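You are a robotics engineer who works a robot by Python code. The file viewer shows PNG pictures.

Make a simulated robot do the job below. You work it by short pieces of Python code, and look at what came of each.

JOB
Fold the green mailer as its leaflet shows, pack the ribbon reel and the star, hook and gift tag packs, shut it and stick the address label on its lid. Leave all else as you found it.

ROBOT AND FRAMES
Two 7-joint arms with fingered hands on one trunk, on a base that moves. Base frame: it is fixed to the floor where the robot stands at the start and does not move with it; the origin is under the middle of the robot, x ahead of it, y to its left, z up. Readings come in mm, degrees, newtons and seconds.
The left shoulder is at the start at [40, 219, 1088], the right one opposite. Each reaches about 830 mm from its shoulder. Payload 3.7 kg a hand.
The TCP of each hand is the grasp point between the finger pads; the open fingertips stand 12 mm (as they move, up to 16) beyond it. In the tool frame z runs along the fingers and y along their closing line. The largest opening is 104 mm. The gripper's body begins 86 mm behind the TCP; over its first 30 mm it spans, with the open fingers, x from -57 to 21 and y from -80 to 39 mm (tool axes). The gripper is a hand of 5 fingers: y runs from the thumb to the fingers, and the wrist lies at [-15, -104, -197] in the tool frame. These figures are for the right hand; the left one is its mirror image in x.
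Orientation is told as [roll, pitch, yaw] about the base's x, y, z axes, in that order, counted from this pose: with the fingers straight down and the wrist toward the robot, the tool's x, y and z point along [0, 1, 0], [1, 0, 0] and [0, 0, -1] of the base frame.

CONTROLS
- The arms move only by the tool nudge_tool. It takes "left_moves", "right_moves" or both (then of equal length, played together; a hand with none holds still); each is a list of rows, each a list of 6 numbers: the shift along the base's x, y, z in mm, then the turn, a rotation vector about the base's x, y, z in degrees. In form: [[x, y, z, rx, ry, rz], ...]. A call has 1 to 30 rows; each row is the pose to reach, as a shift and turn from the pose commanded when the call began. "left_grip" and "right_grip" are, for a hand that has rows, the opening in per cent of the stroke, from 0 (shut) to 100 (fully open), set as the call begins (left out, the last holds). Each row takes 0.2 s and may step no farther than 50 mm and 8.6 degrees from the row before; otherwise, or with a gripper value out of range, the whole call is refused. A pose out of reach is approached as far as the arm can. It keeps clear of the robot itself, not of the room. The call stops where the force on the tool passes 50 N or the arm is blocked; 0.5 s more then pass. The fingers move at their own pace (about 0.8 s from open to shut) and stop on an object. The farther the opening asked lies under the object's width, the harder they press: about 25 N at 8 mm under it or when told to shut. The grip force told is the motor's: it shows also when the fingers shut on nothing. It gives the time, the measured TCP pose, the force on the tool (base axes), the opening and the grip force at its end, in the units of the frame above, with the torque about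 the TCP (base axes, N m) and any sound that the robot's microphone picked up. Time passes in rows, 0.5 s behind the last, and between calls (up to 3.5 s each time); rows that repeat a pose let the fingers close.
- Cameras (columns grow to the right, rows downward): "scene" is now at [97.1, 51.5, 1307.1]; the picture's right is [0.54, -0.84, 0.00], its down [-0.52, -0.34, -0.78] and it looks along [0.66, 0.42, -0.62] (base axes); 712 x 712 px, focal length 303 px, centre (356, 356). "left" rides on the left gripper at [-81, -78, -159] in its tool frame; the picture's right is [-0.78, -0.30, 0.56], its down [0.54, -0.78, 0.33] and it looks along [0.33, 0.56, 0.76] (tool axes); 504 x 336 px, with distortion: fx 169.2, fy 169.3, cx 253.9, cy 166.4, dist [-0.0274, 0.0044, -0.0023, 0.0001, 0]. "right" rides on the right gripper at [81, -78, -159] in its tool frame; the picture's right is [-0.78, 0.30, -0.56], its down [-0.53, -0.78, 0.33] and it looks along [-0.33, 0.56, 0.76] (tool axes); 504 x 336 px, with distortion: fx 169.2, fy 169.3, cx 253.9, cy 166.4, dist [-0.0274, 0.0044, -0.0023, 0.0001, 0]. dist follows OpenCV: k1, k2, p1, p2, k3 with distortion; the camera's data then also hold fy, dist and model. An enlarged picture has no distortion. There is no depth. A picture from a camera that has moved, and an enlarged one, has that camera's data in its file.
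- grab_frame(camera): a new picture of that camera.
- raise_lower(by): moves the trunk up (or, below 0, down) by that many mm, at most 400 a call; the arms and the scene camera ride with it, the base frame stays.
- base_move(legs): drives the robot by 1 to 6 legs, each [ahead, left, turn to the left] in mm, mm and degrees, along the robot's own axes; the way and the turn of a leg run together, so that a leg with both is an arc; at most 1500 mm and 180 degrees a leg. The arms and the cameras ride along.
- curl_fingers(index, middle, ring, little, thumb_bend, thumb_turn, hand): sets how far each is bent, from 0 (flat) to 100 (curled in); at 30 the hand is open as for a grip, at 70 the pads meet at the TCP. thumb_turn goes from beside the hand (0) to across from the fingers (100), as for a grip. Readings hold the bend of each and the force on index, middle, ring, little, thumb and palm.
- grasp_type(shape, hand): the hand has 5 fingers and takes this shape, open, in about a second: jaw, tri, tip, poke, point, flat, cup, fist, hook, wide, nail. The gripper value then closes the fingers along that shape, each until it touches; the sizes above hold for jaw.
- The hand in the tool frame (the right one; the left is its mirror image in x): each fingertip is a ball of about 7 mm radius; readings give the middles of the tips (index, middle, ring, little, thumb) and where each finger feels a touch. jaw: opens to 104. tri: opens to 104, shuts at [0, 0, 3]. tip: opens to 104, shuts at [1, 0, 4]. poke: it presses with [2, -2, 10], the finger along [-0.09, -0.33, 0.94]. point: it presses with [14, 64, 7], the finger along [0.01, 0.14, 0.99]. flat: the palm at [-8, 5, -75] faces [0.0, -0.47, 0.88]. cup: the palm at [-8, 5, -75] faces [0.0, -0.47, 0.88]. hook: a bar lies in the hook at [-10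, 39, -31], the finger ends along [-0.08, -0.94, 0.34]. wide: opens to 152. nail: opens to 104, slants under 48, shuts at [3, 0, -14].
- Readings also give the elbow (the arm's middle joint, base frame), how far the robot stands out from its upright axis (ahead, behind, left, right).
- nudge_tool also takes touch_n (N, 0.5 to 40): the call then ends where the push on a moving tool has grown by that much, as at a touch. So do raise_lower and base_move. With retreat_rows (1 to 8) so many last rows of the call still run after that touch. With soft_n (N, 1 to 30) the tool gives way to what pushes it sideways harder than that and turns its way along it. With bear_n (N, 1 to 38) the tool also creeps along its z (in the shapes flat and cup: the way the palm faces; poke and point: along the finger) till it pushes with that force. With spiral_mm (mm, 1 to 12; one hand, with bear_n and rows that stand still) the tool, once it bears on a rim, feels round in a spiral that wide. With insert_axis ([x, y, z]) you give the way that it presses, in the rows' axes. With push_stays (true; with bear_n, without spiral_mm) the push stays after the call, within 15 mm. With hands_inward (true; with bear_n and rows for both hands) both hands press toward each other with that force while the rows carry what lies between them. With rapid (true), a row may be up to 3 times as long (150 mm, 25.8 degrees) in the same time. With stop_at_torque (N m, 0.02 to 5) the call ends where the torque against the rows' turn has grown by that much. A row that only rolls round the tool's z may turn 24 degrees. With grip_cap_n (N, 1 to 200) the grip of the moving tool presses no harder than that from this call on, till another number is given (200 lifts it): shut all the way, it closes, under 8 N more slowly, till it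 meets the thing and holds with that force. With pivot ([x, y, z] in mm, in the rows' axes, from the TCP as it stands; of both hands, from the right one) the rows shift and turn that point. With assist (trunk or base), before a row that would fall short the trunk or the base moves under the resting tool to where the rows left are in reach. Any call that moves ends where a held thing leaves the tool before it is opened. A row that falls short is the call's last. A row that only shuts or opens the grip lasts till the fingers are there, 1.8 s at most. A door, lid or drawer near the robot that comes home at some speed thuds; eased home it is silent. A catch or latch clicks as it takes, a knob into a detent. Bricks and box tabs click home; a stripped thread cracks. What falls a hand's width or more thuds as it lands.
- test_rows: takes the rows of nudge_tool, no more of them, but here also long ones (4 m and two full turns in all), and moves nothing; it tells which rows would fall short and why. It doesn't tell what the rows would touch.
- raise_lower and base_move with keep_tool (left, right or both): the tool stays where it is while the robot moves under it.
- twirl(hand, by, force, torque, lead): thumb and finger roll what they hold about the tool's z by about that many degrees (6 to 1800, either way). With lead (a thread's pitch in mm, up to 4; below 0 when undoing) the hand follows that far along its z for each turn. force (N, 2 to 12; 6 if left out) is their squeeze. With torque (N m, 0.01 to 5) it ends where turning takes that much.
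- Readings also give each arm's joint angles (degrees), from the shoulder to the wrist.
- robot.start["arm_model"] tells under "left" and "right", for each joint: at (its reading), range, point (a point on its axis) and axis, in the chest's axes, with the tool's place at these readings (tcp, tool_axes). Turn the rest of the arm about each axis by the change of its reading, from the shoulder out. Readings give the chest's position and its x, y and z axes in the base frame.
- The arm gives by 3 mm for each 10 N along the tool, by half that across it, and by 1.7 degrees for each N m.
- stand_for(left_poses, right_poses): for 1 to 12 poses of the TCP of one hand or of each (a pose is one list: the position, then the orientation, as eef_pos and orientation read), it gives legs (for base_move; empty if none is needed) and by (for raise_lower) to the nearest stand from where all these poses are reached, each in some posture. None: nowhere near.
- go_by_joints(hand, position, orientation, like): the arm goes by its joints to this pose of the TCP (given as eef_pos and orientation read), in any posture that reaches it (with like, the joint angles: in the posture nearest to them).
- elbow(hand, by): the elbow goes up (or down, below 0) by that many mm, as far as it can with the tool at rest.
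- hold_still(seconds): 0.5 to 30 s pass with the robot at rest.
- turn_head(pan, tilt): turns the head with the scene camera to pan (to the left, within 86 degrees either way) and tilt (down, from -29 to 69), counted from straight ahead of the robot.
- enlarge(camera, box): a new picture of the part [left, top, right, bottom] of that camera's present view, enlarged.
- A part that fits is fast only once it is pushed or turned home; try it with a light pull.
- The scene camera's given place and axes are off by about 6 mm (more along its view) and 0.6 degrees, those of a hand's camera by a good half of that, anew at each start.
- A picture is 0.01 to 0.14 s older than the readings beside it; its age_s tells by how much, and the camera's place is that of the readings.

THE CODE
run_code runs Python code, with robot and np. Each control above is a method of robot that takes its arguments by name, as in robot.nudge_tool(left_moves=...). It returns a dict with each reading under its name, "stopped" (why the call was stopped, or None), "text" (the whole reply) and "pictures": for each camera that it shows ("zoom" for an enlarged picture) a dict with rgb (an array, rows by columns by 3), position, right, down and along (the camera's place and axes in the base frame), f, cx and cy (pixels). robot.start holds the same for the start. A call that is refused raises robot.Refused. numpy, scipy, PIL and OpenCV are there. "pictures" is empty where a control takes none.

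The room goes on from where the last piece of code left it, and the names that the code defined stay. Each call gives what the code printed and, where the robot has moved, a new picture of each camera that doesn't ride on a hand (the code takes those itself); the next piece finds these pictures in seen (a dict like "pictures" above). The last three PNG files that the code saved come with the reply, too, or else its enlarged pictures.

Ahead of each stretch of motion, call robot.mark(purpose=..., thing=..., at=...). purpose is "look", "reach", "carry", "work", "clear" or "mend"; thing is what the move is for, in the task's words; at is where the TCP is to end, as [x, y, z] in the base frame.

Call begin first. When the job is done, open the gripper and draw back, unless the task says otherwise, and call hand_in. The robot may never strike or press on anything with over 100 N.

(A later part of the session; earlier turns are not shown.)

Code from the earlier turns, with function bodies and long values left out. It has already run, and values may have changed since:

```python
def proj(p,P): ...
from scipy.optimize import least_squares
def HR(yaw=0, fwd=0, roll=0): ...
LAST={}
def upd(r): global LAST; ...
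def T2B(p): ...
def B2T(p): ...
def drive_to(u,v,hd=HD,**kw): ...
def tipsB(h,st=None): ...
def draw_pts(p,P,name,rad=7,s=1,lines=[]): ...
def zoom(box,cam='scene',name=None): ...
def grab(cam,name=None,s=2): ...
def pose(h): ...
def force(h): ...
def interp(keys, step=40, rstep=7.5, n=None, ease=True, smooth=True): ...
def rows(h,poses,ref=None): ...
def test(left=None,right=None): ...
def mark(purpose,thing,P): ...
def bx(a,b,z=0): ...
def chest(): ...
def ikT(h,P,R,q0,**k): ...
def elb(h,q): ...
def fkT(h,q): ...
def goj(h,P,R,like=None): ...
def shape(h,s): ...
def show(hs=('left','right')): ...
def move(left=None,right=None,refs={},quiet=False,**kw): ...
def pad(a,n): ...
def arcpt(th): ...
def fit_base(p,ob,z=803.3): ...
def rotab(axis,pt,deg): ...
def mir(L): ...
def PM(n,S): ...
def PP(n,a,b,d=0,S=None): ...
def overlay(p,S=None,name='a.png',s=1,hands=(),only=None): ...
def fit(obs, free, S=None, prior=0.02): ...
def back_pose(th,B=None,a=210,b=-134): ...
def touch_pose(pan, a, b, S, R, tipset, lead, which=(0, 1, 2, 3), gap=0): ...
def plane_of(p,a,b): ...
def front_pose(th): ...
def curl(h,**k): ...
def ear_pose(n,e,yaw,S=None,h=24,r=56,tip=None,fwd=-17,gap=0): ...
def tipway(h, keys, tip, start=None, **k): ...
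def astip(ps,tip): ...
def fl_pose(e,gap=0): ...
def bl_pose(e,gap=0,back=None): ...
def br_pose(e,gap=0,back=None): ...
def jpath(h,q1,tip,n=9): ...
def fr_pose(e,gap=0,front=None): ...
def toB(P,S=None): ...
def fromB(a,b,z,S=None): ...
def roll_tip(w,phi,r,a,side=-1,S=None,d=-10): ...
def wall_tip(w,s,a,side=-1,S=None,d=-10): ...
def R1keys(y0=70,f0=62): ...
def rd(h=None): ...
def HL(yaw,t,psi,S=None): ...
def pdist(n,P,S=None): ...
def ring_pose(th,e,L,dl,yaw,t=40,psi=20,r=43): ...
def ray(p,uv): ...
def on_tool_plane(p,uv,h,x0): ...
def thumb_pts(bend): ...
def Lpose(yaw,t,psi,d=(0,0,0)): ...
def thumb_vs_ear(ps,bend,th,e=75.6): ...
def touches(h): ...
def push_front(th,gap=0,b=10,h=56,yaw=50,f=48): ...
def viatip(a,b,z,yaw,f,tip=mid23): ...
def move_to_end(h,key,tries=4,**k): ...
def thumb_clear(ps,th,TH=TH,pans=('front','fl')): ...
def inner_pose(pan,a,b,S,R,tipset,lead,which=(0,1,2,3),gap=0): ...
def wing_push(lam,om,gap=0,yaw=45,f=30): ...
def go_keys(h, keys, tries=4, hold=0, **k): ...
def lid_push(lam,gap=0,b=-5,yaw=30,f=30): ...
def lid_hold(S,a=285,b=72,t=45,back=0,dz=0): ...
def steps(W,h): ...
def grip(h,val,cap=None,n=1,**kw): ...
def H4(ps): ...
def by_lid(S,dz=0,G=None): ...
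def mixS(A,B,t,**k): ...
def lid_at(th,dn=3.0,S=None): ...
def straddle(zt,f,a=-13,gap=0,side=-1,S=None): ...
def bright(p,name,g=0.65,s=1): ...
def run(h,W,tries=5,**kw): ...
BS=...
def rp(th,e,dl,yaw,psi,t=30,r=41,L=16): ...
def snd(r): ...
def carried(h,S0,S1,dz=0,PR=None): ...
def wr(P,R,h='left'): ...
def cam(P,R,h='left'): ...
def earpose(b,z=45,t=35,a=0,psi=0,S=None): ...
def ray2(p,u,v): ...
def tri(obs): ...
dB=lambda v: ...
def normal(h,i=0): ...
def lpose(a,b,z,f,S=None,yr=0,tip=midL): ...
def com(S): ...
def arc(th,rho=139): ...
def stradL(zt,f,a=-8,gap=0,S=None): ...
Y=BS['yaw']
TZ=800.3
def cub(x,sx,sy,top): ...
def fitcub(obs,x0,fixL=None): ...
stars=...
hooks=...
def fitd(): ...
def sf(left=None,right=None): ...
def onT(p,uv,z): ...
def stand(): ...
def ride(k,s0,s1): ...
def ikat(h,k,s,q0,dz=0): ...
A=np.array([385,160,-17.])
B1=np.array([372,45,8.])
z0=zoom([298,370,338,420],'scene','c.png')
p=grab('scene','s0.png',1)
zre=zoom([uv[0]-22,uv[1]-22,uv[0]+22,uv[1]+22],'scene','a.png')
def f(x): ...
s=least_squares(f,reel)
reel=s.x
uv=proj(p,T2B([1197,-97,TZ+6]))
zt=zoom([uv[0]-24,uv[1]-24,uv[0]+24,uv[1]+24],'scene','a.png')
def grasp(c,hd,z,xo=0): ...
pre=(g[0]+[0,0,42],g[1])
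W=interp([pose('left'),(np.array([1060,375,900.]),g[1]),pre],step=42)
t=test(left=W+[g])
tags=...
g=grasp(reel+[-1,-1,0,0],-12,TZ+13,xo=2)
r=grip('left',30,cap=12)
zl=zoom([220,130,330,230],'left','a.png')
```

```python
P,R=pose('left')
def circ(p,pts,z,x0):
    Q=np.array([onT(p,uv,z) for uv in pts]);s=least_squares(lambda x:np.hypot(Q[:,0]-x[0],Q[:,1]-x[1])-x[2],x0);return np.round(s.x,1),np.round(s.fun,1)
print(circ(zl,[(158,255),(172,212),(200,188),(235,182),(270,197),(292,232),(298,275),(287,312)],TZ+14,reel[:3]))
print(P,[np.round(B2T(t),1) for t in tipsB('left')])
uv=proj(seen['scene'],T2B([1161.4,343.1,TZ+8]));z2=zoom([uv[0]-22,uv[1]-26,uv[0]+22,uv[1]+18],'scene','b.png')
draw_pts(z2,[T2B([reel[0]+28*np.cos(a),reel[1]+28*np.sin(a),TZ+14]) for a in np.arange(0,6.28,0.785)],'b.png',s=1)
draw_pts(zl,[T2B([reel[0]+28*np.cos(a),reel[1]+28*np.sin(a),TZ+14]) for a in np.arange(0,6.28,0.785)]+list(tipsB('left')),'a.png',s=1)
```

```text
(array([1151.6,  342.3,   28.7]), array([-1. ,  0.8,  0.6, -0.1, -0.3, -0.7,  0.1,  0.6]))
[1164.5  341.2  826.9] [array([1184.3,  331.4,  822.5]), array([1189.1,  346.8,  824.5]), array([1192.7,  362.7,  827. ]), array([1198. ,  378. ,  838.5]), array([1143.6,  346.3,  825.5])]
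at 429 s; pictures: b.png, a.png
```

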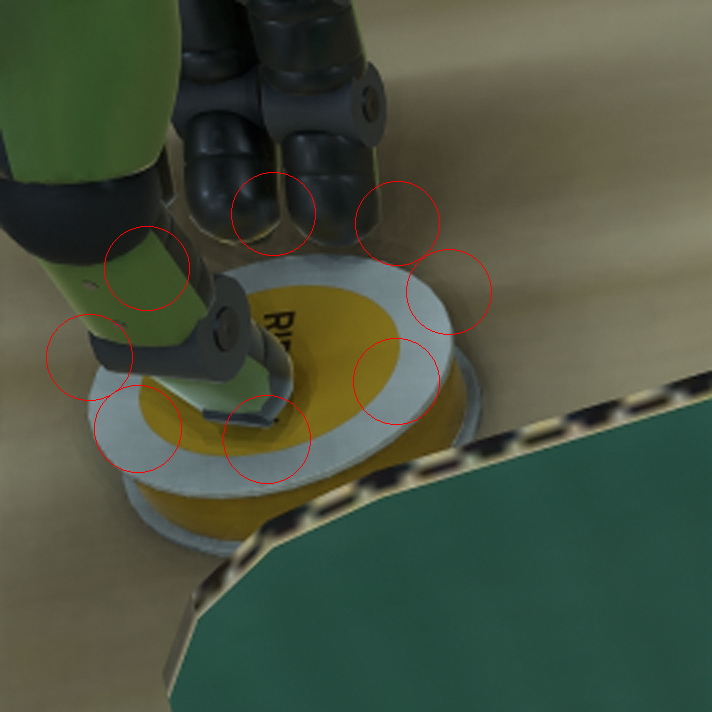

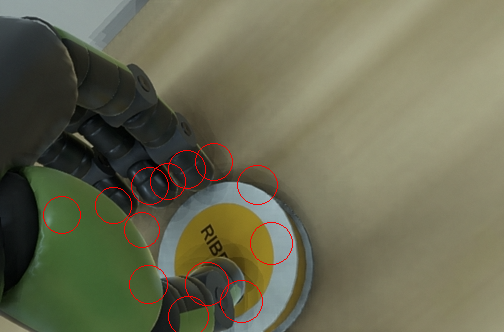

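```python
mark('mend','ribbon reel',np.array([1151.6,340.3,813]))
r=upd(robot.nudge_tool(left_moves=[[0,0,10,0,0,0],[0,0,19,0,0,0]]));show(['left'])
zl=zoom([220,130,330,250],'left','a.png')
```

```text
left P [1163.2  343.   830.6] ori [  0.   -0.1 -12.1] F [ 0.3  0.8 -0.1] Tq [-0.0, -0.02, 0.04] w 30.2 ff [0.1, 0.1, 0.1, 0.1, 0.1, 0.0] q [59, 29, -33, 40, 42, -54, 1] elb [ 771.  434. 1036.]
at 430 s; pictures: scene, a.png
```

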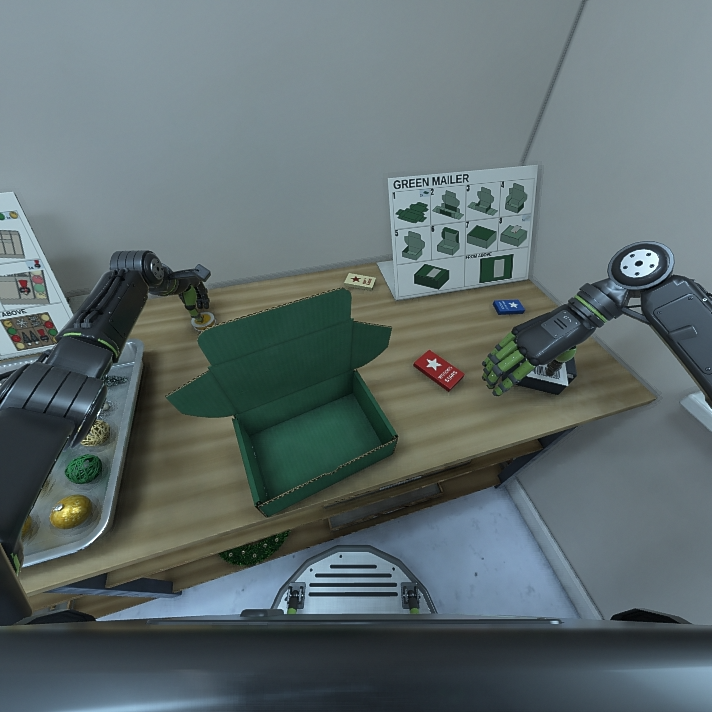

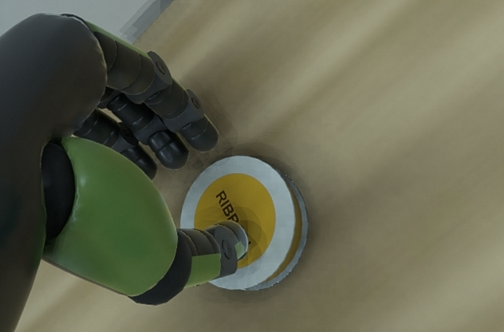

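```python
c,res=circ(zl,[(180,225),(190,190),(215,163),(245,156),(275,172),(293,205),(292,245),(272,278),(240,290)],TZ+14,reel[:3]);print(c,res);reel[:2]=c[:2]
g=grasp(reel,-12,TZ+13,xo=2);P,R=pose('left')
r=move(left=[(P+[-3,0,4],R),(g[0]+[0,0,21],g[1]),(g[0]+[0,0,21],g[1])],left_grip=88)
print([np.round(B2T(t),1) for t in tipsB('left')])
r=move(left=[(g[0]+[0,0,d],g[1]) for d in (16,11,6,2,0)],touch_n=4);print(r['stopped']);touches('left')
zl=zoom([200,110,330,250],'left','a.png')
```

```text
[1148.5  344.9   27.9] [ 0.1 -0.3  0.2  0.4 -0.4 -0.3  0.2  0.5 -0.4]
left P [1147.3  342.9  834.9] ori [  0.   -0.1 -12.1] F [ 0.2  0.3 -0.4] Tq [-0.0, 0.03, 0.02] w 89.9 ff [0.1, 0.0, 0.1, 0.0, 0.1, 0.0] q [55, 32, -33, 49, 42, -57, 5] elb [ 760.  449. 1023.]
[array([1197.5,  326.6,  830.7]), array([1201.4,  342.9,  830.6]), array([1205. ,  359.5,  833.9]), array([1207. ,  373.8,  851.8]), array([1094.4,  354.3,  831.5])]
left P [1149.6  342.9  813.4] ori [  0.   -0.1 -12.1] F [ 0.1 -0.1 -1. ] Tq [-0.01, -0.01, 0.0] w 89.9 ff [0.1, 0.0, 0.1, 0.1, 0.0, 0.0] q [54, 31, -33, 46, 42, -54, 4] elb [ 762.  441. 1019.]
None
[] [0.1, 0.0, 0.1, 0.1, 0.0, 0.0] [35.0, 35.0, 35.0, 36.0, 36.0, 98.0] [0.1, -54.2, 3.3]
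at 432 s; pictures: scene, a.png
```

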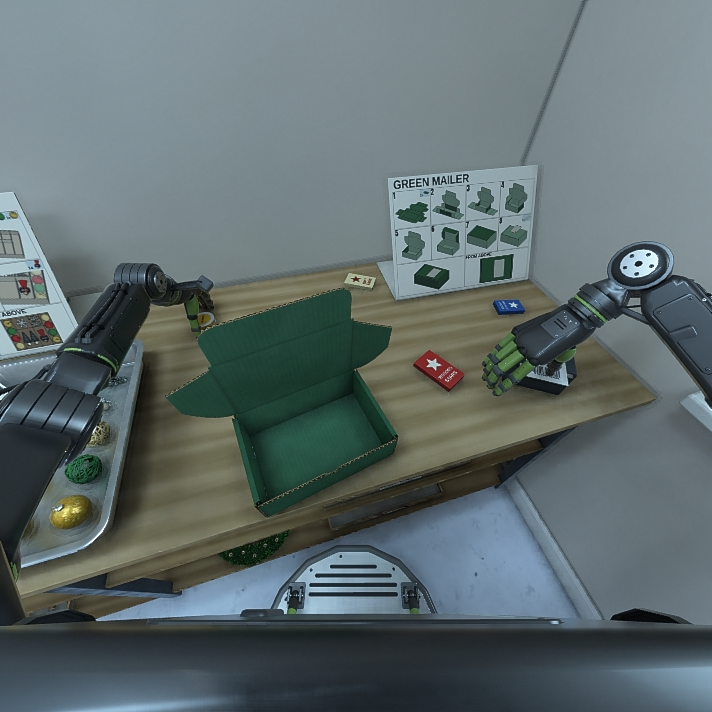

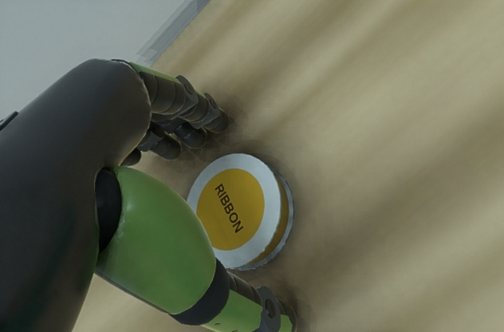

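```python
mark('reach','ribbon reel',g[0])
r=grip('left',35,cap=12);print(LAST['left_fingertips'])
if 48<LAST['left_gripper_width']<60:
    mark('carry','ribbon reel',fromB(-8,45,14))
    P,R=pose('left')
    r=move(left=interp([(P,R),(P+[-3,0,30],R)],n=3,ease=False));touches('left')
zl=zoom([200,110,330,250],'left','a.png')
```

```text
None t 433.6 w 48.3 gf 11.6
left P [1149.5  342.8  813.4] ori [  0.   -0.1 -12.1] F [-0.9  0.1 -0.7] Tq [0.01, 0.01, 0.0] w 48.3 ff [6.2, 4.4, 0.1, 0.0, 10.4, 0.0] q [54, 31, -33, 46, 42, -54, 4] elb [ 762.  441. 1019.]
['left_touch: [[-4.6, 27.7, 4.7], [8.5, 27.9, 3.9], -, -, [-0.3, -25.8, 3.0]]'] [6.2, 4.4, 0.1, 0.0, 10.4, 0.0] [51.0, 50.0, 55.0, 55.0, 52.0, 100.0] [0.1, -32.7, 3.1]
[[-5.4, 32.6, 3.8], [10.2, 32.1, 4.5], [27.3, 28.7, -0.1], [41.9, 29.4, -11.4], [0.1, -32.7, 3.1]]
left P [1146.4  343.2  843.7] ori [  0.   -0.1 -12.1] F [ 0.2 -0.   0.4] Tq [0.01, -0.01, -0.03] w 48.0 ff [6.4, 4.4, 0.1, 0.1, 10.4, 0.0] q [55, 33, -32, 52, 41, -59, 6] elb [ 758.  454. 1022.]
['left_touch: [[-3.9, 27.1, 3.6], [8.9, 27.6, 4.1], -, -, [0.0, -26.6, 3.8]]'] [6.4, 4.4, 0.1, 0.1, 10.4, 0.0] [51.0, 50.0, 56.0, 55.0, 52.0, 100.0] [0.1, -32.7, 3.1]
at 435 s; pictures: scene, a.png
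```

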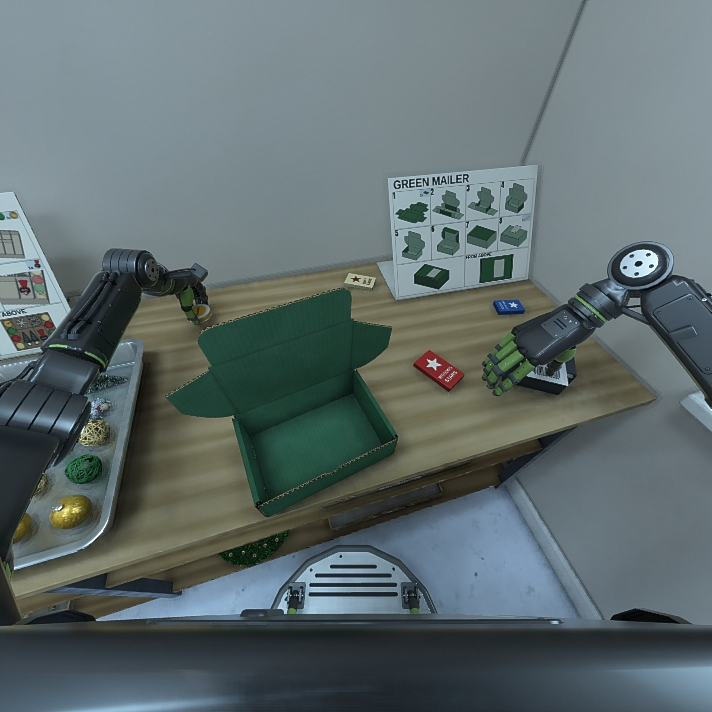

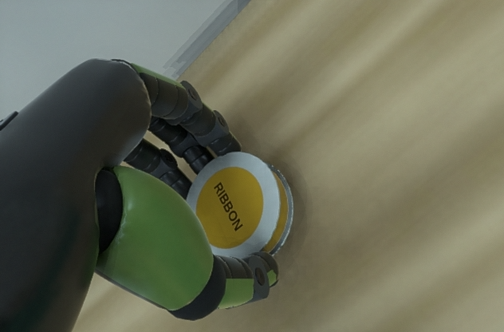

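```python
P,R=pose('left')
W=interp([(P,R),(np.array([1085,365,900.]),R),(np.array([915,425,915.]),HR(-22,0))],step=42)
r=move(left=W)
if not r['stopped']:
    r=drive_to(B1[0],B1[1],B1[2]+35.6);snd(r);print(r['stopped'],stand());show();touches('left')
p=grab('scene','s0.png',1)
uv=proj(p,T2B(fromB(0,0,100)));z=zoom([uv[0]-125,uv[1]-135,uv[0]+125,uv[1]+115],'scene','a.png');overlay(z,BS,'a.png')
pr=grab('right','b.png',2);draw_pts(pr,[],'b.png',s=2,lines=[[T2B(cub(stars,a,b,1)) for a,b in ((1,1),(1,-1),(-1,-1),(-1,1),(1,1))]])
```

```text
left P [915.5 424.1 916. ] ori [ -0.5   0.1 -21.4] F [ 0.5 -0.3 -0.2] Tq [0.03, -0.02, 0.01] w 47.5 ff [6.3, 4.4, 0.0, 0.0, 10.3, 0.0] q [1, 91, -12, 117, 68, -46, 31] elb [ 600.  660. 1168.]
[]
None [375.5  40.    7.4]
left P [744.7 496.6 916. ] ori [-0.4  0.3  2.9] F [0.  1.2 0.1] Tq [0.02, -0.03, 0.02] w 47.5 ff [6.2, 4.5, 0.0, 0.0, 10.3, 0.1] q [1, 91, -12, 117, 68, -46, 31] elb [ 361.  585. 1168.]
right P [ 830.2 -200.3  913.1] ori [  0.2  -0.  116.3] F [-0.1  0.2 -0.5] Tq [0.0, -0.01, 0.04] w 97.8 ff [0.0, 0.0, 0.0, 0.0, 0.0, 0.1] q [46, 55, -35, 88, 103, -102, -81] elb [ 628. -394. 1045.]
['left_touch: [[-5.5, 28.4, 3.6], [10.5, 28.1, 3.8], -, -, [0.3, -26.4, 2.9]]'] [6.2, 4.5, 0.0, 0.0, 10.3, 0.1] [51.0, 50.0, 56.0, 55.0, 52.0, 100.0] [0.1, -32.7, 3.1]
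at 439 s; pictures: scene, s0.png, a.png, b.png
```

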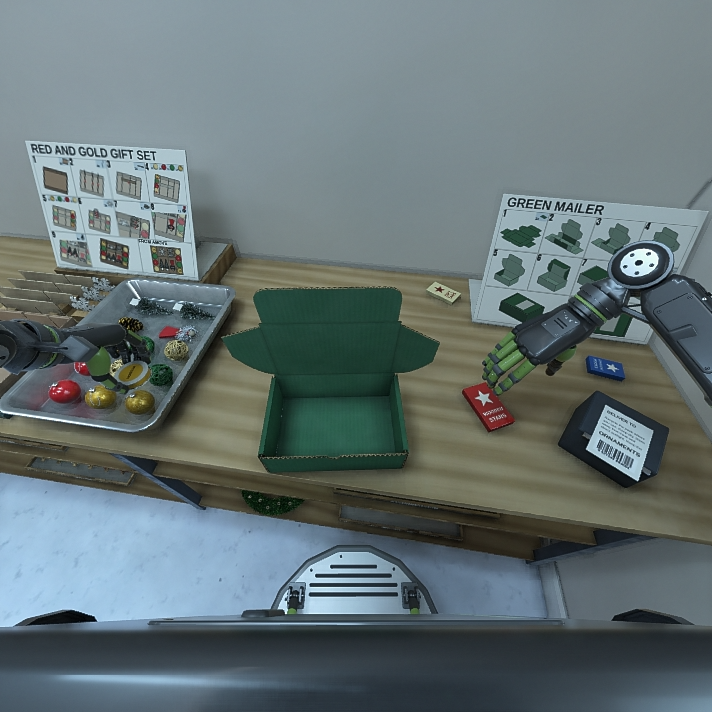

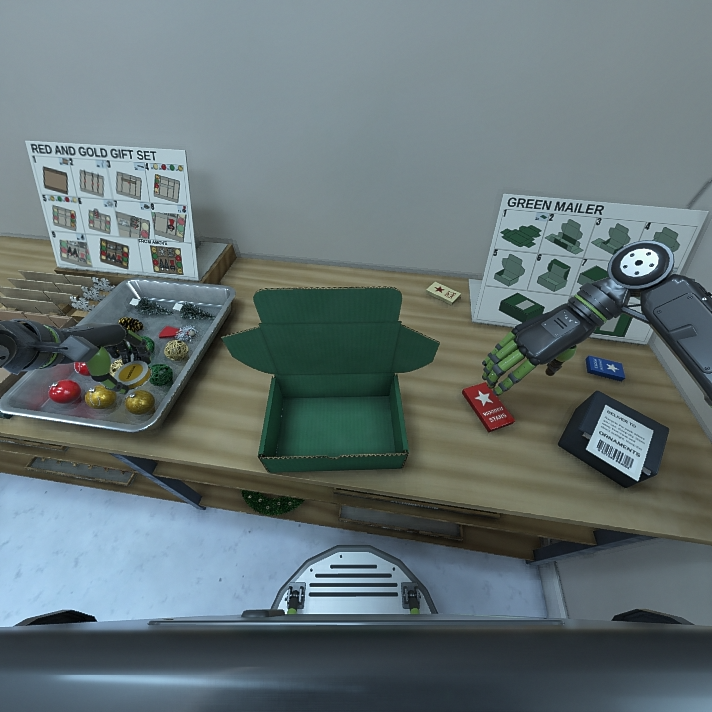

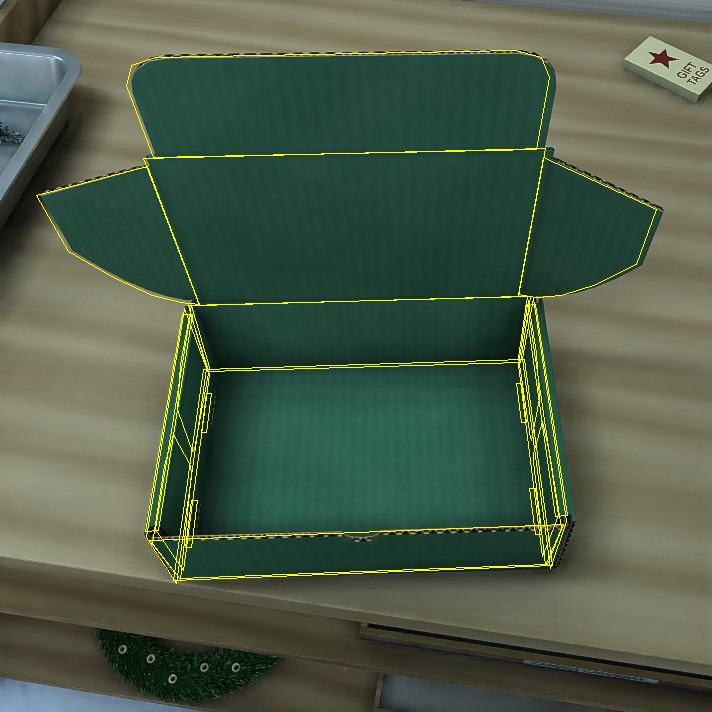

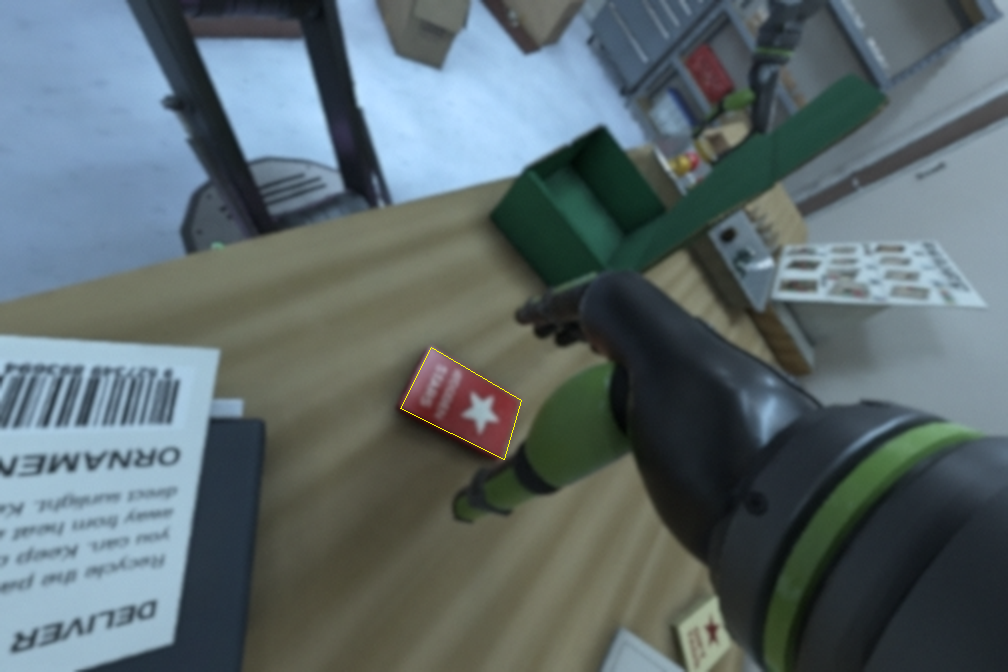

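```python
zdr=zoom([0,150,150,336],'right','b.png')
uv=proj(p,T2B([770,-368,850]));zd2=zoom([uv[0]-62,uv[1]-62,uv[0]+62,uv[1]+62],'scene','c.png')
BS.update(v=BS['v']-1.8,u=BS['u']+0.5)
PL,RL=pose('left');Rin=HR(Y-80,0);tgt=fromB(-8,45,13.6)
WL=interp([(PL,RL),(np.array([705,350,914.]),HR(-42,0)),(fromB(-14,95,106),HR(Y-76,0)),(tgt+[0,0,84],Rin)],step=38)
WL+=interp([(tgt+[0,0,84],Rin),(tgt,Rin)],step=16)
gs=grasp(stars,117.5,TZ+13,xo=-5)
WR=interp([pose('right'),(gs[0]+[0,0,24],gs[1])],n=10)
print(len(WL));t=test(left=WL,right=WR)
if 'every row' in t['text']:
    mark('carry','ribbon reel',tgt)
    r=move(left=WL,right=WR,right_grip=84);touches('left')
    z=zoom([220,300,540,500],'scene','a.png')
```

```text
21
TEST: every row is in reach
left fingertips at the last pose, as now bent (base frame): [[509.0, 539.0, 813.0], [520.0, 553.0, 813.0], [523.0, 570.0, 817.0], [534.0, 582.0, 829.0], [460.0, 581.0, 814.0]]
right fingertips at the last pose, as now bent (base frame): [[721.0, 364.0, 835.0], [727.0, 379.0, 834.0], [735.0, 394.0, 838.0], [744.0, 407.0, 857.0], [828.0, 316.0, 836.0]]
left P [722.9 173.6 817.6] ori [ -0.1   0.  -70. ] F [-0.4 -0.8 -0.5] Tq [0.02, -0.02, 0.0] w 47.3 ff [6.6, 4.8, 0.0, 0.0, 11.0, 0.0] q [29, 40, -46, 118, 64, -71, -24] elb [494. 477. 951.]
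right P [ 830.6 -172.6  837.4] ori [ -0.1   0.1 117.4] F [-0.7  0.2 -0.2] Tq [0.02, 0.02, -0.01] w 88.4 ff [0.1, 0.0, 0.1, 0.0, 0.0, 0.1] q [40, 50, -38, 86, 97, -95, -86] elb [ 623. -377. 1009.]
['left_touch: [[-5.6, 28.6, 4.8], [9.7, 28.1, 4.3], -, -, [-0.5, -26.0, 3.2]]'] [6.6, 4.8, 0.0, 0.0, 11.0, 0.0] [51.0, 50.0, 56.0, 55.0, 54.0, 100.0] [-1.6, -31.8, 2.7]
at 444 s; pictures: scene, b.png, c.png, a.png
```

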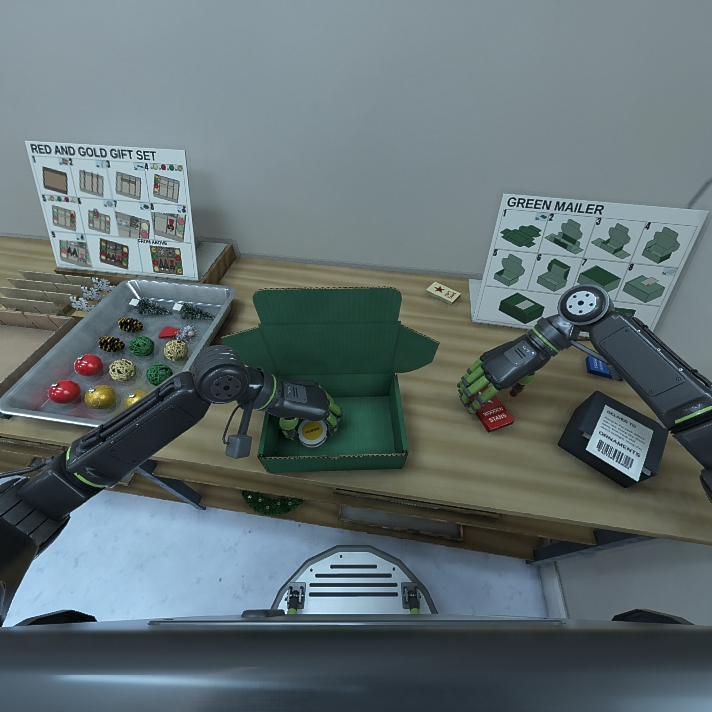

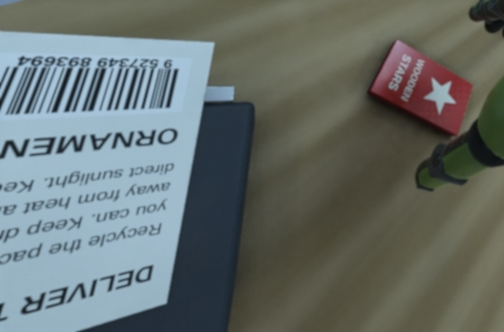

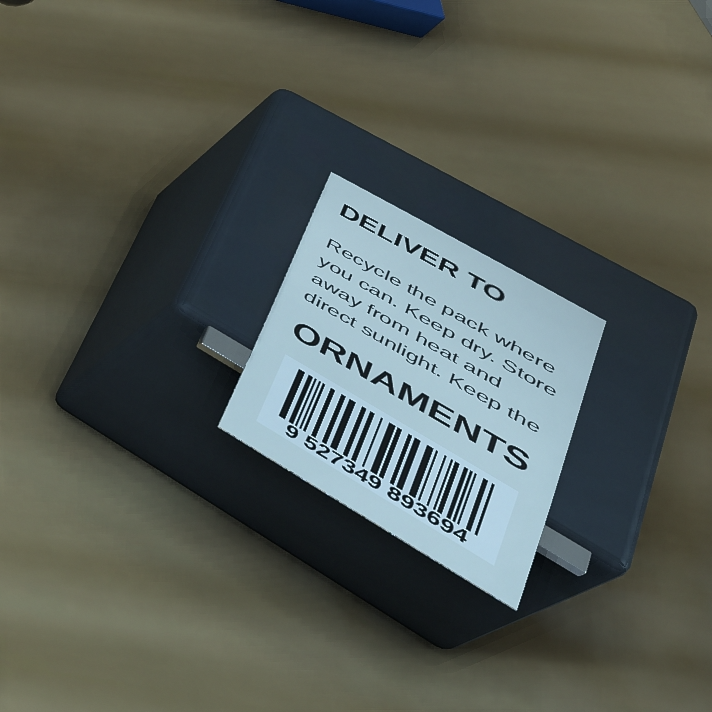

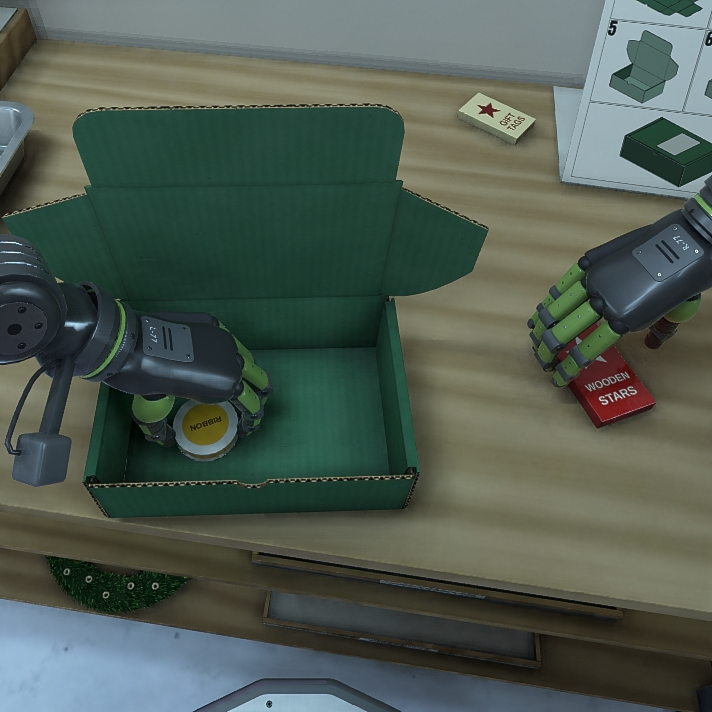

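```python
PL,RL=pose('left')
mark('reach','star pack',gs[0])
r=move(left=[(PL+[0,0,-1],RL)],right=interp([pose('right'),gs],n=5),left_grip=66);touches('left');touches('right')
if not r['stopped'] and abs(force('right')[2])<3:
    PL,RL=pose('left');park=(np.array([660,345,925.]),HR(Y-80,8))
    WL=interp([(PL,RL),(PL+[0,0,45],RL),(PL+[-4,12,92],RL),(np.array([690,260,925.]),HR(Y-80,4)),park],step=34)
    r=move(left=WL,right=[pose('right')],right_grip=38,grip_cap_n=14);touches('right');print(LAST['right_fingertips'])
z=zoom([220,300,540,500],'scene','a.png')
zr=zoom([170,110,330,250],'right','b.png')
```

```text
left P [722.4 174.7 815.3] ori [ -0.2   0.1 -70. ] F [-0.5 -0.2 -0.3] Tq [0.03, 0.0, 0.04] w 70.9 ff [0.1, 0.0, 0.0, 0.0, 0.0, 0.0] q [29, 40, -46, 118, 64, -71, -24] elb [490. 476. 952.]
right P [ 830.4 -172.4  814. ] ori [  0.    0.1 117.4] F [-0.2  1.3  0.1] Tq [0.0, -0.01, -0.03] w 88.4 ff [0.0, 0.0, 0.1, 0.0, 0.0, 0.0] q [39, 49, -39, 84, 95, -93, -88] elb [ 620. -375. 1004.]
[] [0.1, 0.0, 0.0, 0.0, 0.0, 0.0] [43.0, 43.0, 44.0, 44.0, 43.0, 99.0] [-0.2, -43.8, 3.1]
[] [0.0, 0.0, 0.1, 0.0, 0.0, 0.0] [36.0, 36.0, 37.0, 37.0, 36.0, 98.0] [0.1, -52.0, 3.1]
left P [660.7 343.6 925. ] ori [  0.2  -8.3 -70.5] F [-0.3 -0.1  0. ] Tq [0.01, -0.01, -0.02] w 71.0 ff [0.1, 0.0, 0.0, 0.0, 0.1, 0.0] q [-6, 79, 1, 124, 113, -61, -54] elb [ 351.  574. 1103.]
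right P [ 829.8 -172.6  813.4] ori [  0.    0.1 117.9] F [-0.  -0.2 -0.2] Tq [0.0, -0.03, 0.01] w 50.1 ff [6.8, 5.0, 2.1, 0.0, 13.8, 0.0] q [39, 48, -39, 83, 95, -93, -89] elb [ 619. -375. 1004.]
['right_touch: [[6.0, 25.9, 4.5], [-10.3, 26.1, 3.7], [-27.6, 24.4, -0.8], -, [-0.6, -31.4, 2.5]]'] [6.8, 5.0, 2.1, 0.0, 13.8, 0.0] [52.0, 52.0, 53.0, 58.0, 49.0, 100.0] [0.8, -36.7, 2.7]
[[5.2, 31.0, 3.1], [-11.8, 31.4, 4.3], [-26.5, 30.8, -0.1], [-41.6, 26.7, -11.9], [0.8, -36.7, 2.7]]
at 449 s; pictures: scene, a.png, b.png
```

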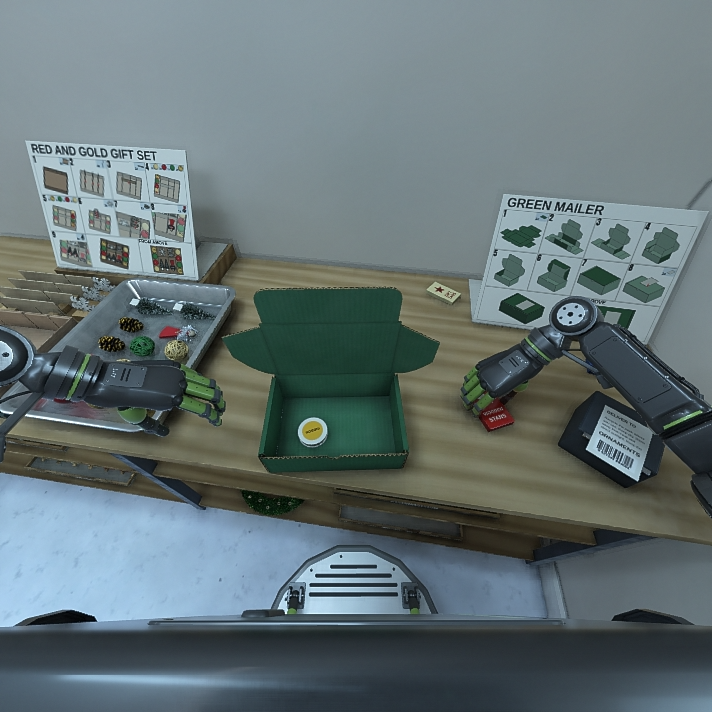

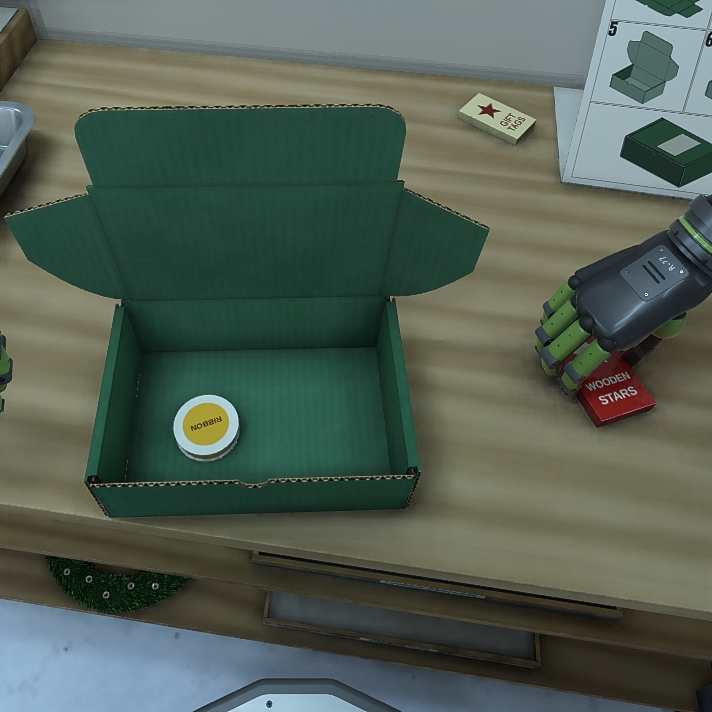

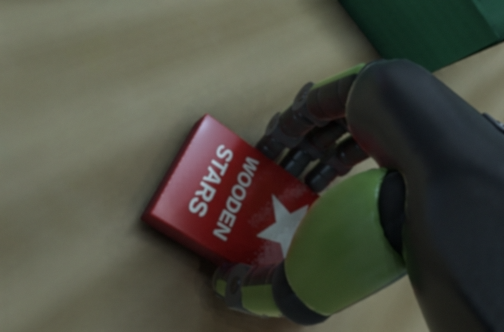

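```python
zc=zoom([262,385,302,455],'scene','b.png');bright(zc,'b.png')
PR,RR=pose('right');Rin=HR(Y+87,0);tgt=fromB(-3,-38,13.6)-Rin@[-5,-3,0]
WR=interp([(PR,RR),(PR+[-12,2,40],RR),(fromB(-22,-215,104),HR(Y+92,0)),(fromB(-22,-100,108),HR(Y+86,0)),(tgt+dB([-3,0,0])+[0,0,82],Rin)],step=36)
WR+=interp([WR[-1],(tgt+[0,0,40],Rin),(tgt,Rin)],step=16)
def clear_box(W,h,S=None,extra=()):
    S=S or BS;sx=1 if h=='right' else -1
    pts=[(x*sx,y,z) for x,y,z in [(-50,35,-15),(-55,40,-60),(-58,20,-90),(-57,-40,-100),(-50,-80,-120),(-55,-104,-197),(-45,-70,-150),(20,55,-45),(-10,58,-45),(20,-55,-70),(0,-60,-70),(81,-78,-159),(0,-45,5)]]+list(extra)
    out=[]
    for P,R in W:
        d=min((pdist(n,P+R@p,S)[0],n,p) for p in pts for n in ('lid','wl','wr','tuck','front','back','ir','il'));out.append((int(d[0]),d[1],d[2]))
    return sorted(out)[:3]
print(len(WR),clear_box(WR,'right',extra=[(45,25,13),(45,-31,13),(-55,25,13),(-55,-31,13)]));t=test(right=WR)
if 'every row' in t['text']:
    mark('carry','star pack',tgt)
    r=move(right=WR);touches('right')
    z=zoom([220,300,540,500],'scene','a.png')
```

```text
19 [(19, 'ir', (-55, -31, 13)), (19, 'ir', (-55, 25, 13)), (19, 'ir', (0, -60, -70))]
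TEST: every row is in reach
right fingertips at the last pose, as now bent (base frame): [[519.0, 524.0, 813.0], [532.0, 536.0, 813.0], [544.0, 546.0, 817.0], [558.0, 553.0, 829.0], [568.0, 479.0, 814.0]]
right P [736.   95.2 816.7] ori [ 0.2 -0.2 96.7] F [0.6 1.5 0.6] Tq [-0.04, -0.02, 0.01] w 49.6 ff [7.8, 4.9, 2.0, 0.0, 13.9, 0.0] q [38, 27, -55, 109, 65, -73, -28] elb [ 644. -271.  948.]
['right_touch: [[5.8, 26.0, 4.6], [-10.9, 26.7, 4.8], [-27.5, 24.5, -0.6], -, [-0.5, -31.0, 2.5]]'] [7.8, 4.9, 2.0, 0.0, 13.9, 0.0] [52.0, 52.0, 53.0, 58.0, 50.0, 100.0] [0.8, -36.7, 2.7]
at 453 s; pictures: scene, b.png, a.png
```

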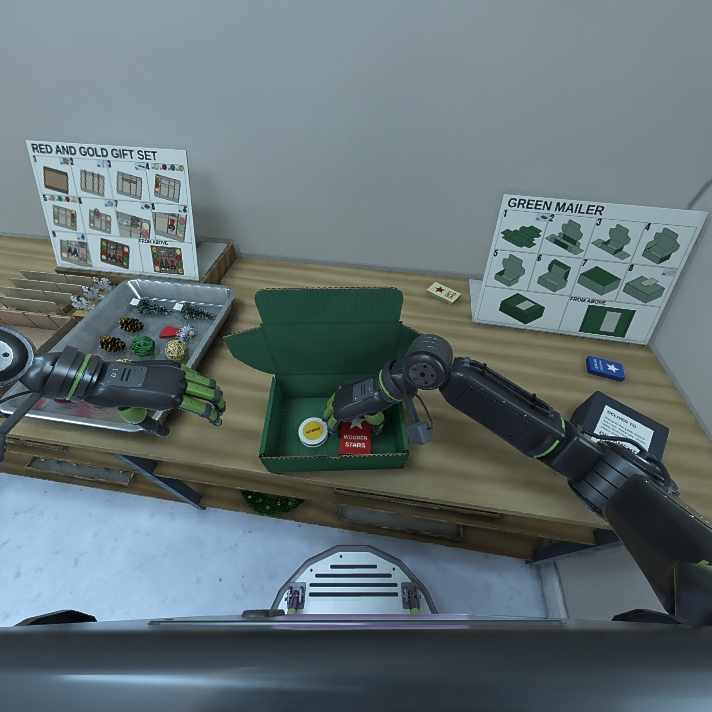

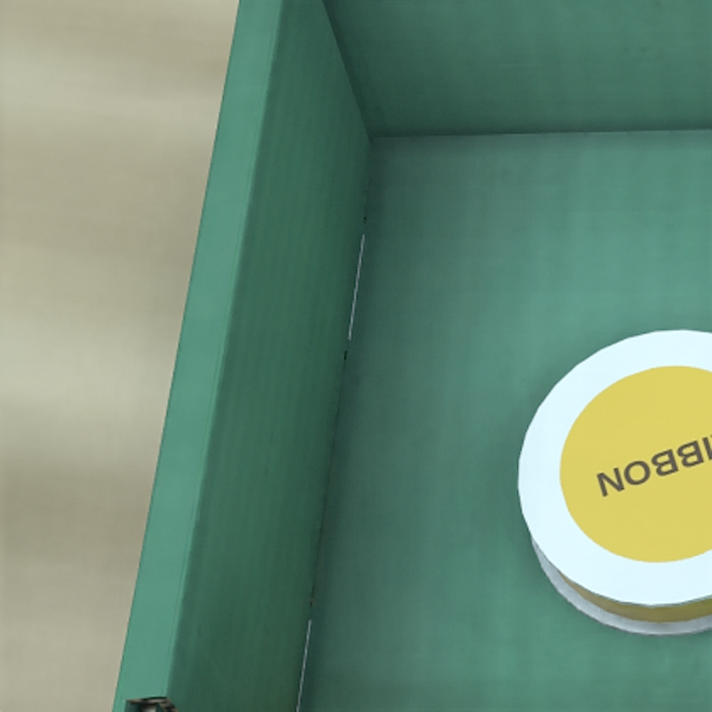

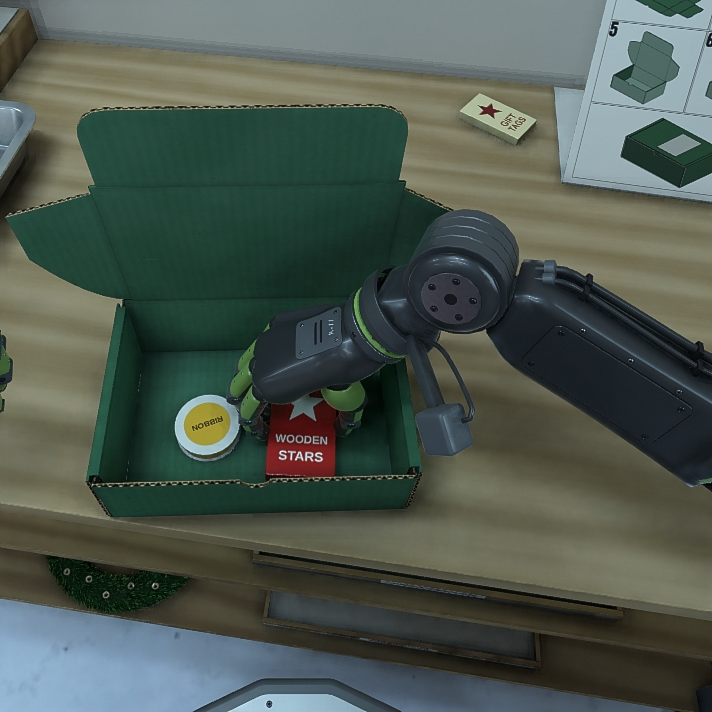

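```python
p=seen['scene'];uv=proj(p,T2B([976,-453,TZ+6]));zh=zoom([uv[0]-30,uv[1]-30,uv[0]+30,uv[1]+30],'scene','a.png')
draw_pts(zh,[],'b.png',s=1,lines=[[T2B(cub(hooks,a,b,t)) for a,b in ((1,1),(1,-1),(-1,-1),(-1,1),(1,1))] for t in (0,1)])
print([np.round(proj(zh,T2B(cub(hooks,a,b,t)))).tolist() for t in (1,0) for a,b in ((1,1),(1,-1),(-1,-1),(-1,1))])
```

```text
[[192.0, 337.0], [166.0, 171.0], [557.0, 267.0], [598.0, 440.0], [152.0, 377.0], [128.0, 212.0], [512.0, 307.0], [552.0, 480.0]]
at 453 s; pictures: a.png, b.png
```

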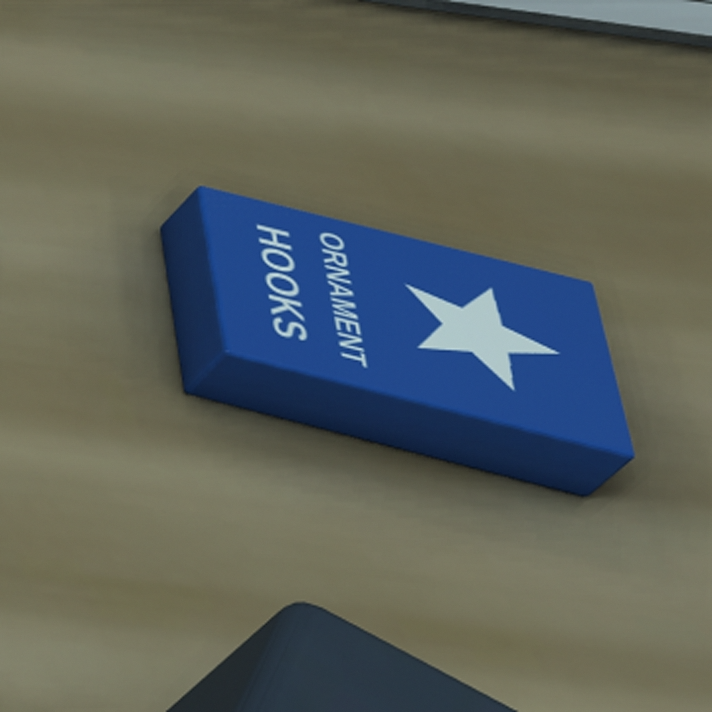

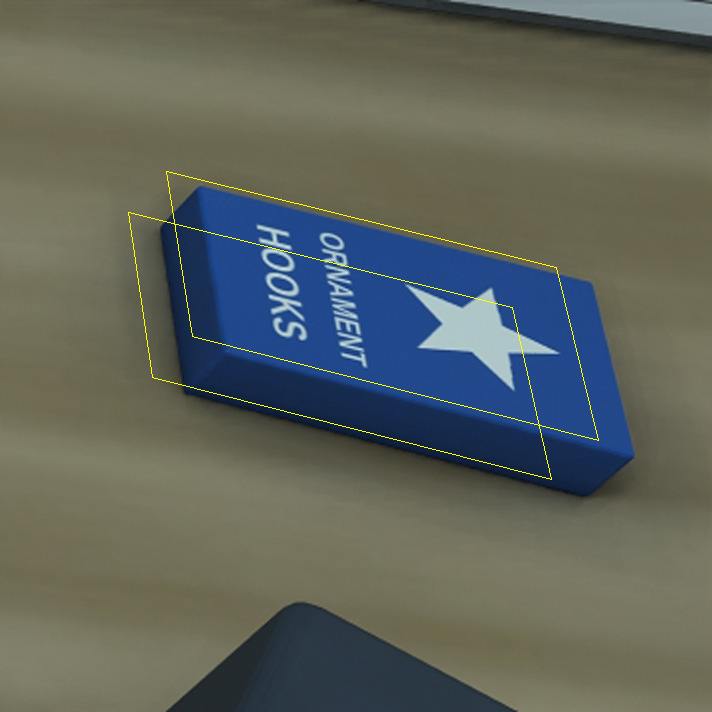

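```python
hooks=fitcub([(zh,1,1,1,(226,351)),(zh,1,-1,1,(201,185)),(zh,-1,-1,1,(593,281)),(zh,-1,1,1,(635,456)),(zh,1,1,0,(185,392)),(zh,-1,1,0,(586,497)),(zh,1,-1,0,(160,229))],hooks)
PR,RR=pose('right')
mark('clear','star pack',PR+[0,0,90])
r=move(right=[(PR,RR)],right_grip=68);touches('right')
gh=grasp(hooks,hooks[2]-90,TZ+13,xo=-4)
PR,RR=pose('right')
keys=[(PR,RR),(PR+[-2,0,45],RR),(fromB(-18,-55,100),HR(Y+86,0)),(fromB(-20,-215,110),HR(Y+72,0)),(np.array([835,-270,912.]),HR(42,0)),(np.array([945,-425,898.]),HR(-4,0)),(gh[0]+[0,0,26],gh[1])]
WR=interp(keys,step=40,rstep=7.5)
print(len(WR),clear_box(WR,'right'));t=test(right=WR)
if 'every row' in t['text']:
    mark('reach','hook pack',gh[0])
    r=move(right=WR,right_grip=72)
    zr=zoom([170,110,330,270],'right','b.png');draw_pts(zr,[],'b.png',s=1,lines=[[T2B(cub(hooks,a,b,1)) for a,b in ((1,1),(1,-1),(-1,-1),(-1,1),(1,1))]])
    z=zoom([220,300,540,500],'scene','a.png')
```

```text
[ 972.7 -458.    77.2   69.4   44.1   13.5] res [ 0.8 -0.1 -0.4  0.  -0.   1.2  0.2 -0.5 -0.5  0.8 -0.3 -0.3  0.1 -1.2  0. ]
right P [736.9  92.8 816.2] ori [ 0.3 -0.2 96.7] F [ 1.   0.2 -0.5] Tq [0.0, 0.0, -0.02] w 72.2 ff [0.0, 0.0, 0.0, 0.0, 0.0, 0.0] q [38, 27, -55, 108, 65, -73, -28] elb [ 643. -272.  946.]
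[] [0.0, 0.0, 0.0, 0.0, 0.0, 0.0] [42.0, 43.0, 43.0, 44.0, 42.0, 99.0] [-0.3, -44.0, 2.9]
25 [(14, 'wr', (-58, 20, -90)), (19, 'ir', (0, -60, -70)), (21, 'ir', (0, -45, 5))]
TEST: every row is in reach
right fingertips at the last pose, as now bent (base frame): [[1092.0, 220.0, 836.0], [1099.0, 205.0, 836.0], [1105.0, 190.0, 841.0], [1111.0, 176.0, 854.0], [1014.0, 181.0, 837.0]]
right P [ 973.  -453.9  841.1] ori [ -0.3  -0.1 -12.9] F [ 0.7 -0.6 -0.3] Tq [0.01, -0.01, -0.01] w 75.6 ff [0.0, 0.0, 0.1, 0.0, 0.0, 0.1] q [31, 62, -24, 70, 54, -55, 16] elb [ 572. -430. 1048.]
at 461 s; pictures: scene, b.png, a.png
```

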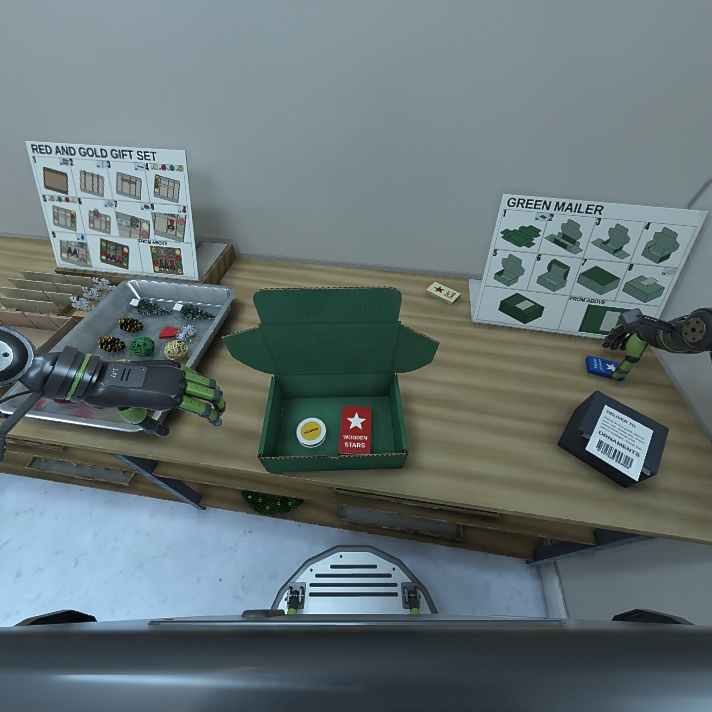

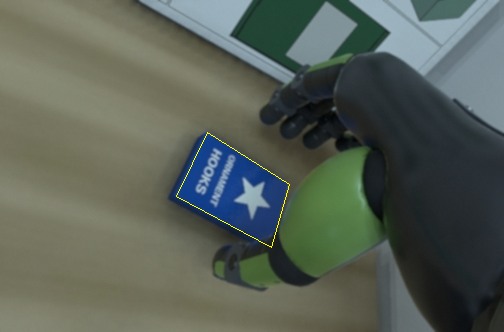

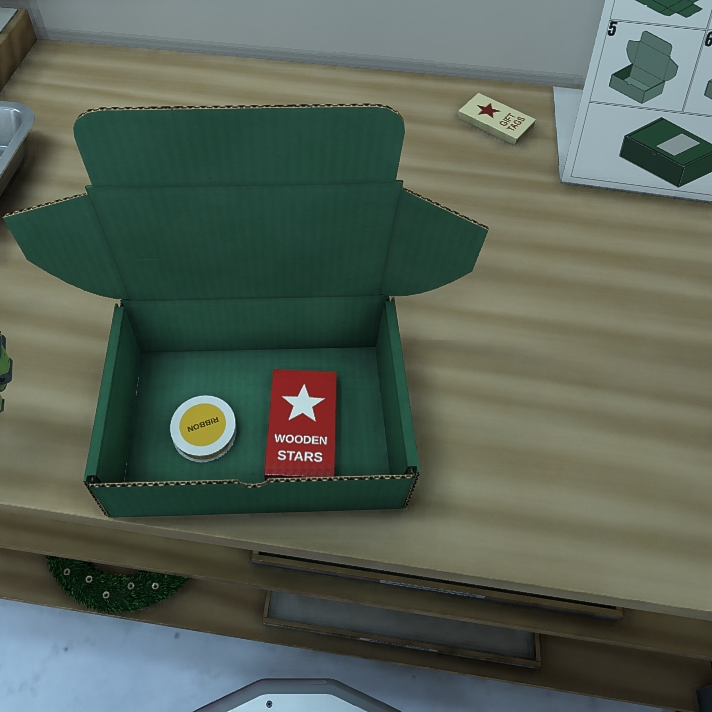

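```python
print(circ(z,[(170,428),(180,404),(203,395),(227,404),(235,427),(226,448),(202,459),(179,449)],803.3+14.3,[723,174,28]))
c,_=circ(z,[(170,428),(180,404),(203,395),(227,404),(235,427),(226,448),(202,459),(179,449)],803.3+14.3,[723,174,28]);print(toB([c[0],c[1],817]))
gh=grasp(hooks,hooks[2]-90,TZ+14,xo=-4)
r=move(right=interp([pose('right'),gh],n=5))
if abs(force('right')[2])<3:
    r=grip('right',25,cap=12);print(LAST['right_fingertips'])
    zr=zoom([170,110,330,270],'right','b.png')
```

```text
(array([723.5, 174.7,  29. ]), array([-0.9,  1.1,  0.5, -0.6, -0.9,  0.7,  1.2, -1. ]))
[-6.9 46.8 13.7]
right P [ 973.5 -453.6  814.8] ori [  0.1   0.1 -12.7] F [-1.   0.8 -0.6] Tq [-0.01, 0.01, -0.03] w 75.6 ff [0.0, 0.0, 0.1, 0.0, 0.0, 0.0] q [30, 60, -25, 67, 54, -52, 15] elb [ 575. -421. 1032.]
None t 463.6 w 37.4 gf 12.3
right P [ 973.6 -454.1  814.5] ori [  0.1   0.1 -12.8] F [ 1.3  0.1 -0.6] Tq [0.0, 0.04, -0.01] w 37.4 ff [6.3, 3.8, 1.5, 0.0, 11.6, 0.0] q [30, 60, -25, 67, 54, -52, 15] elb [ 575. -421. 1032.]
['right_touch: [[5.9, 19.2, 4.4], [-10.8, 18.8, 4.2], [-27.3, 17.8, 0.4], -, [0.4, -24.6, 2.8]]'] [6.3, 3.8, 1.5, 0.0, 11.6, 0.0] [56.0, 56.0, 57.0, 61.0, 55.0, 100.0] [2.2, -30.4, 3.6]
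[[5.7, 25.6, 4.8], [-11.2, 24.7, 3.2], [-28.2, 23.6, 0.1], [-42.3, 20.6, -12.1], [2.2, -30.4, 3.6]]
at 464 s; pictures: scene, b.png
```

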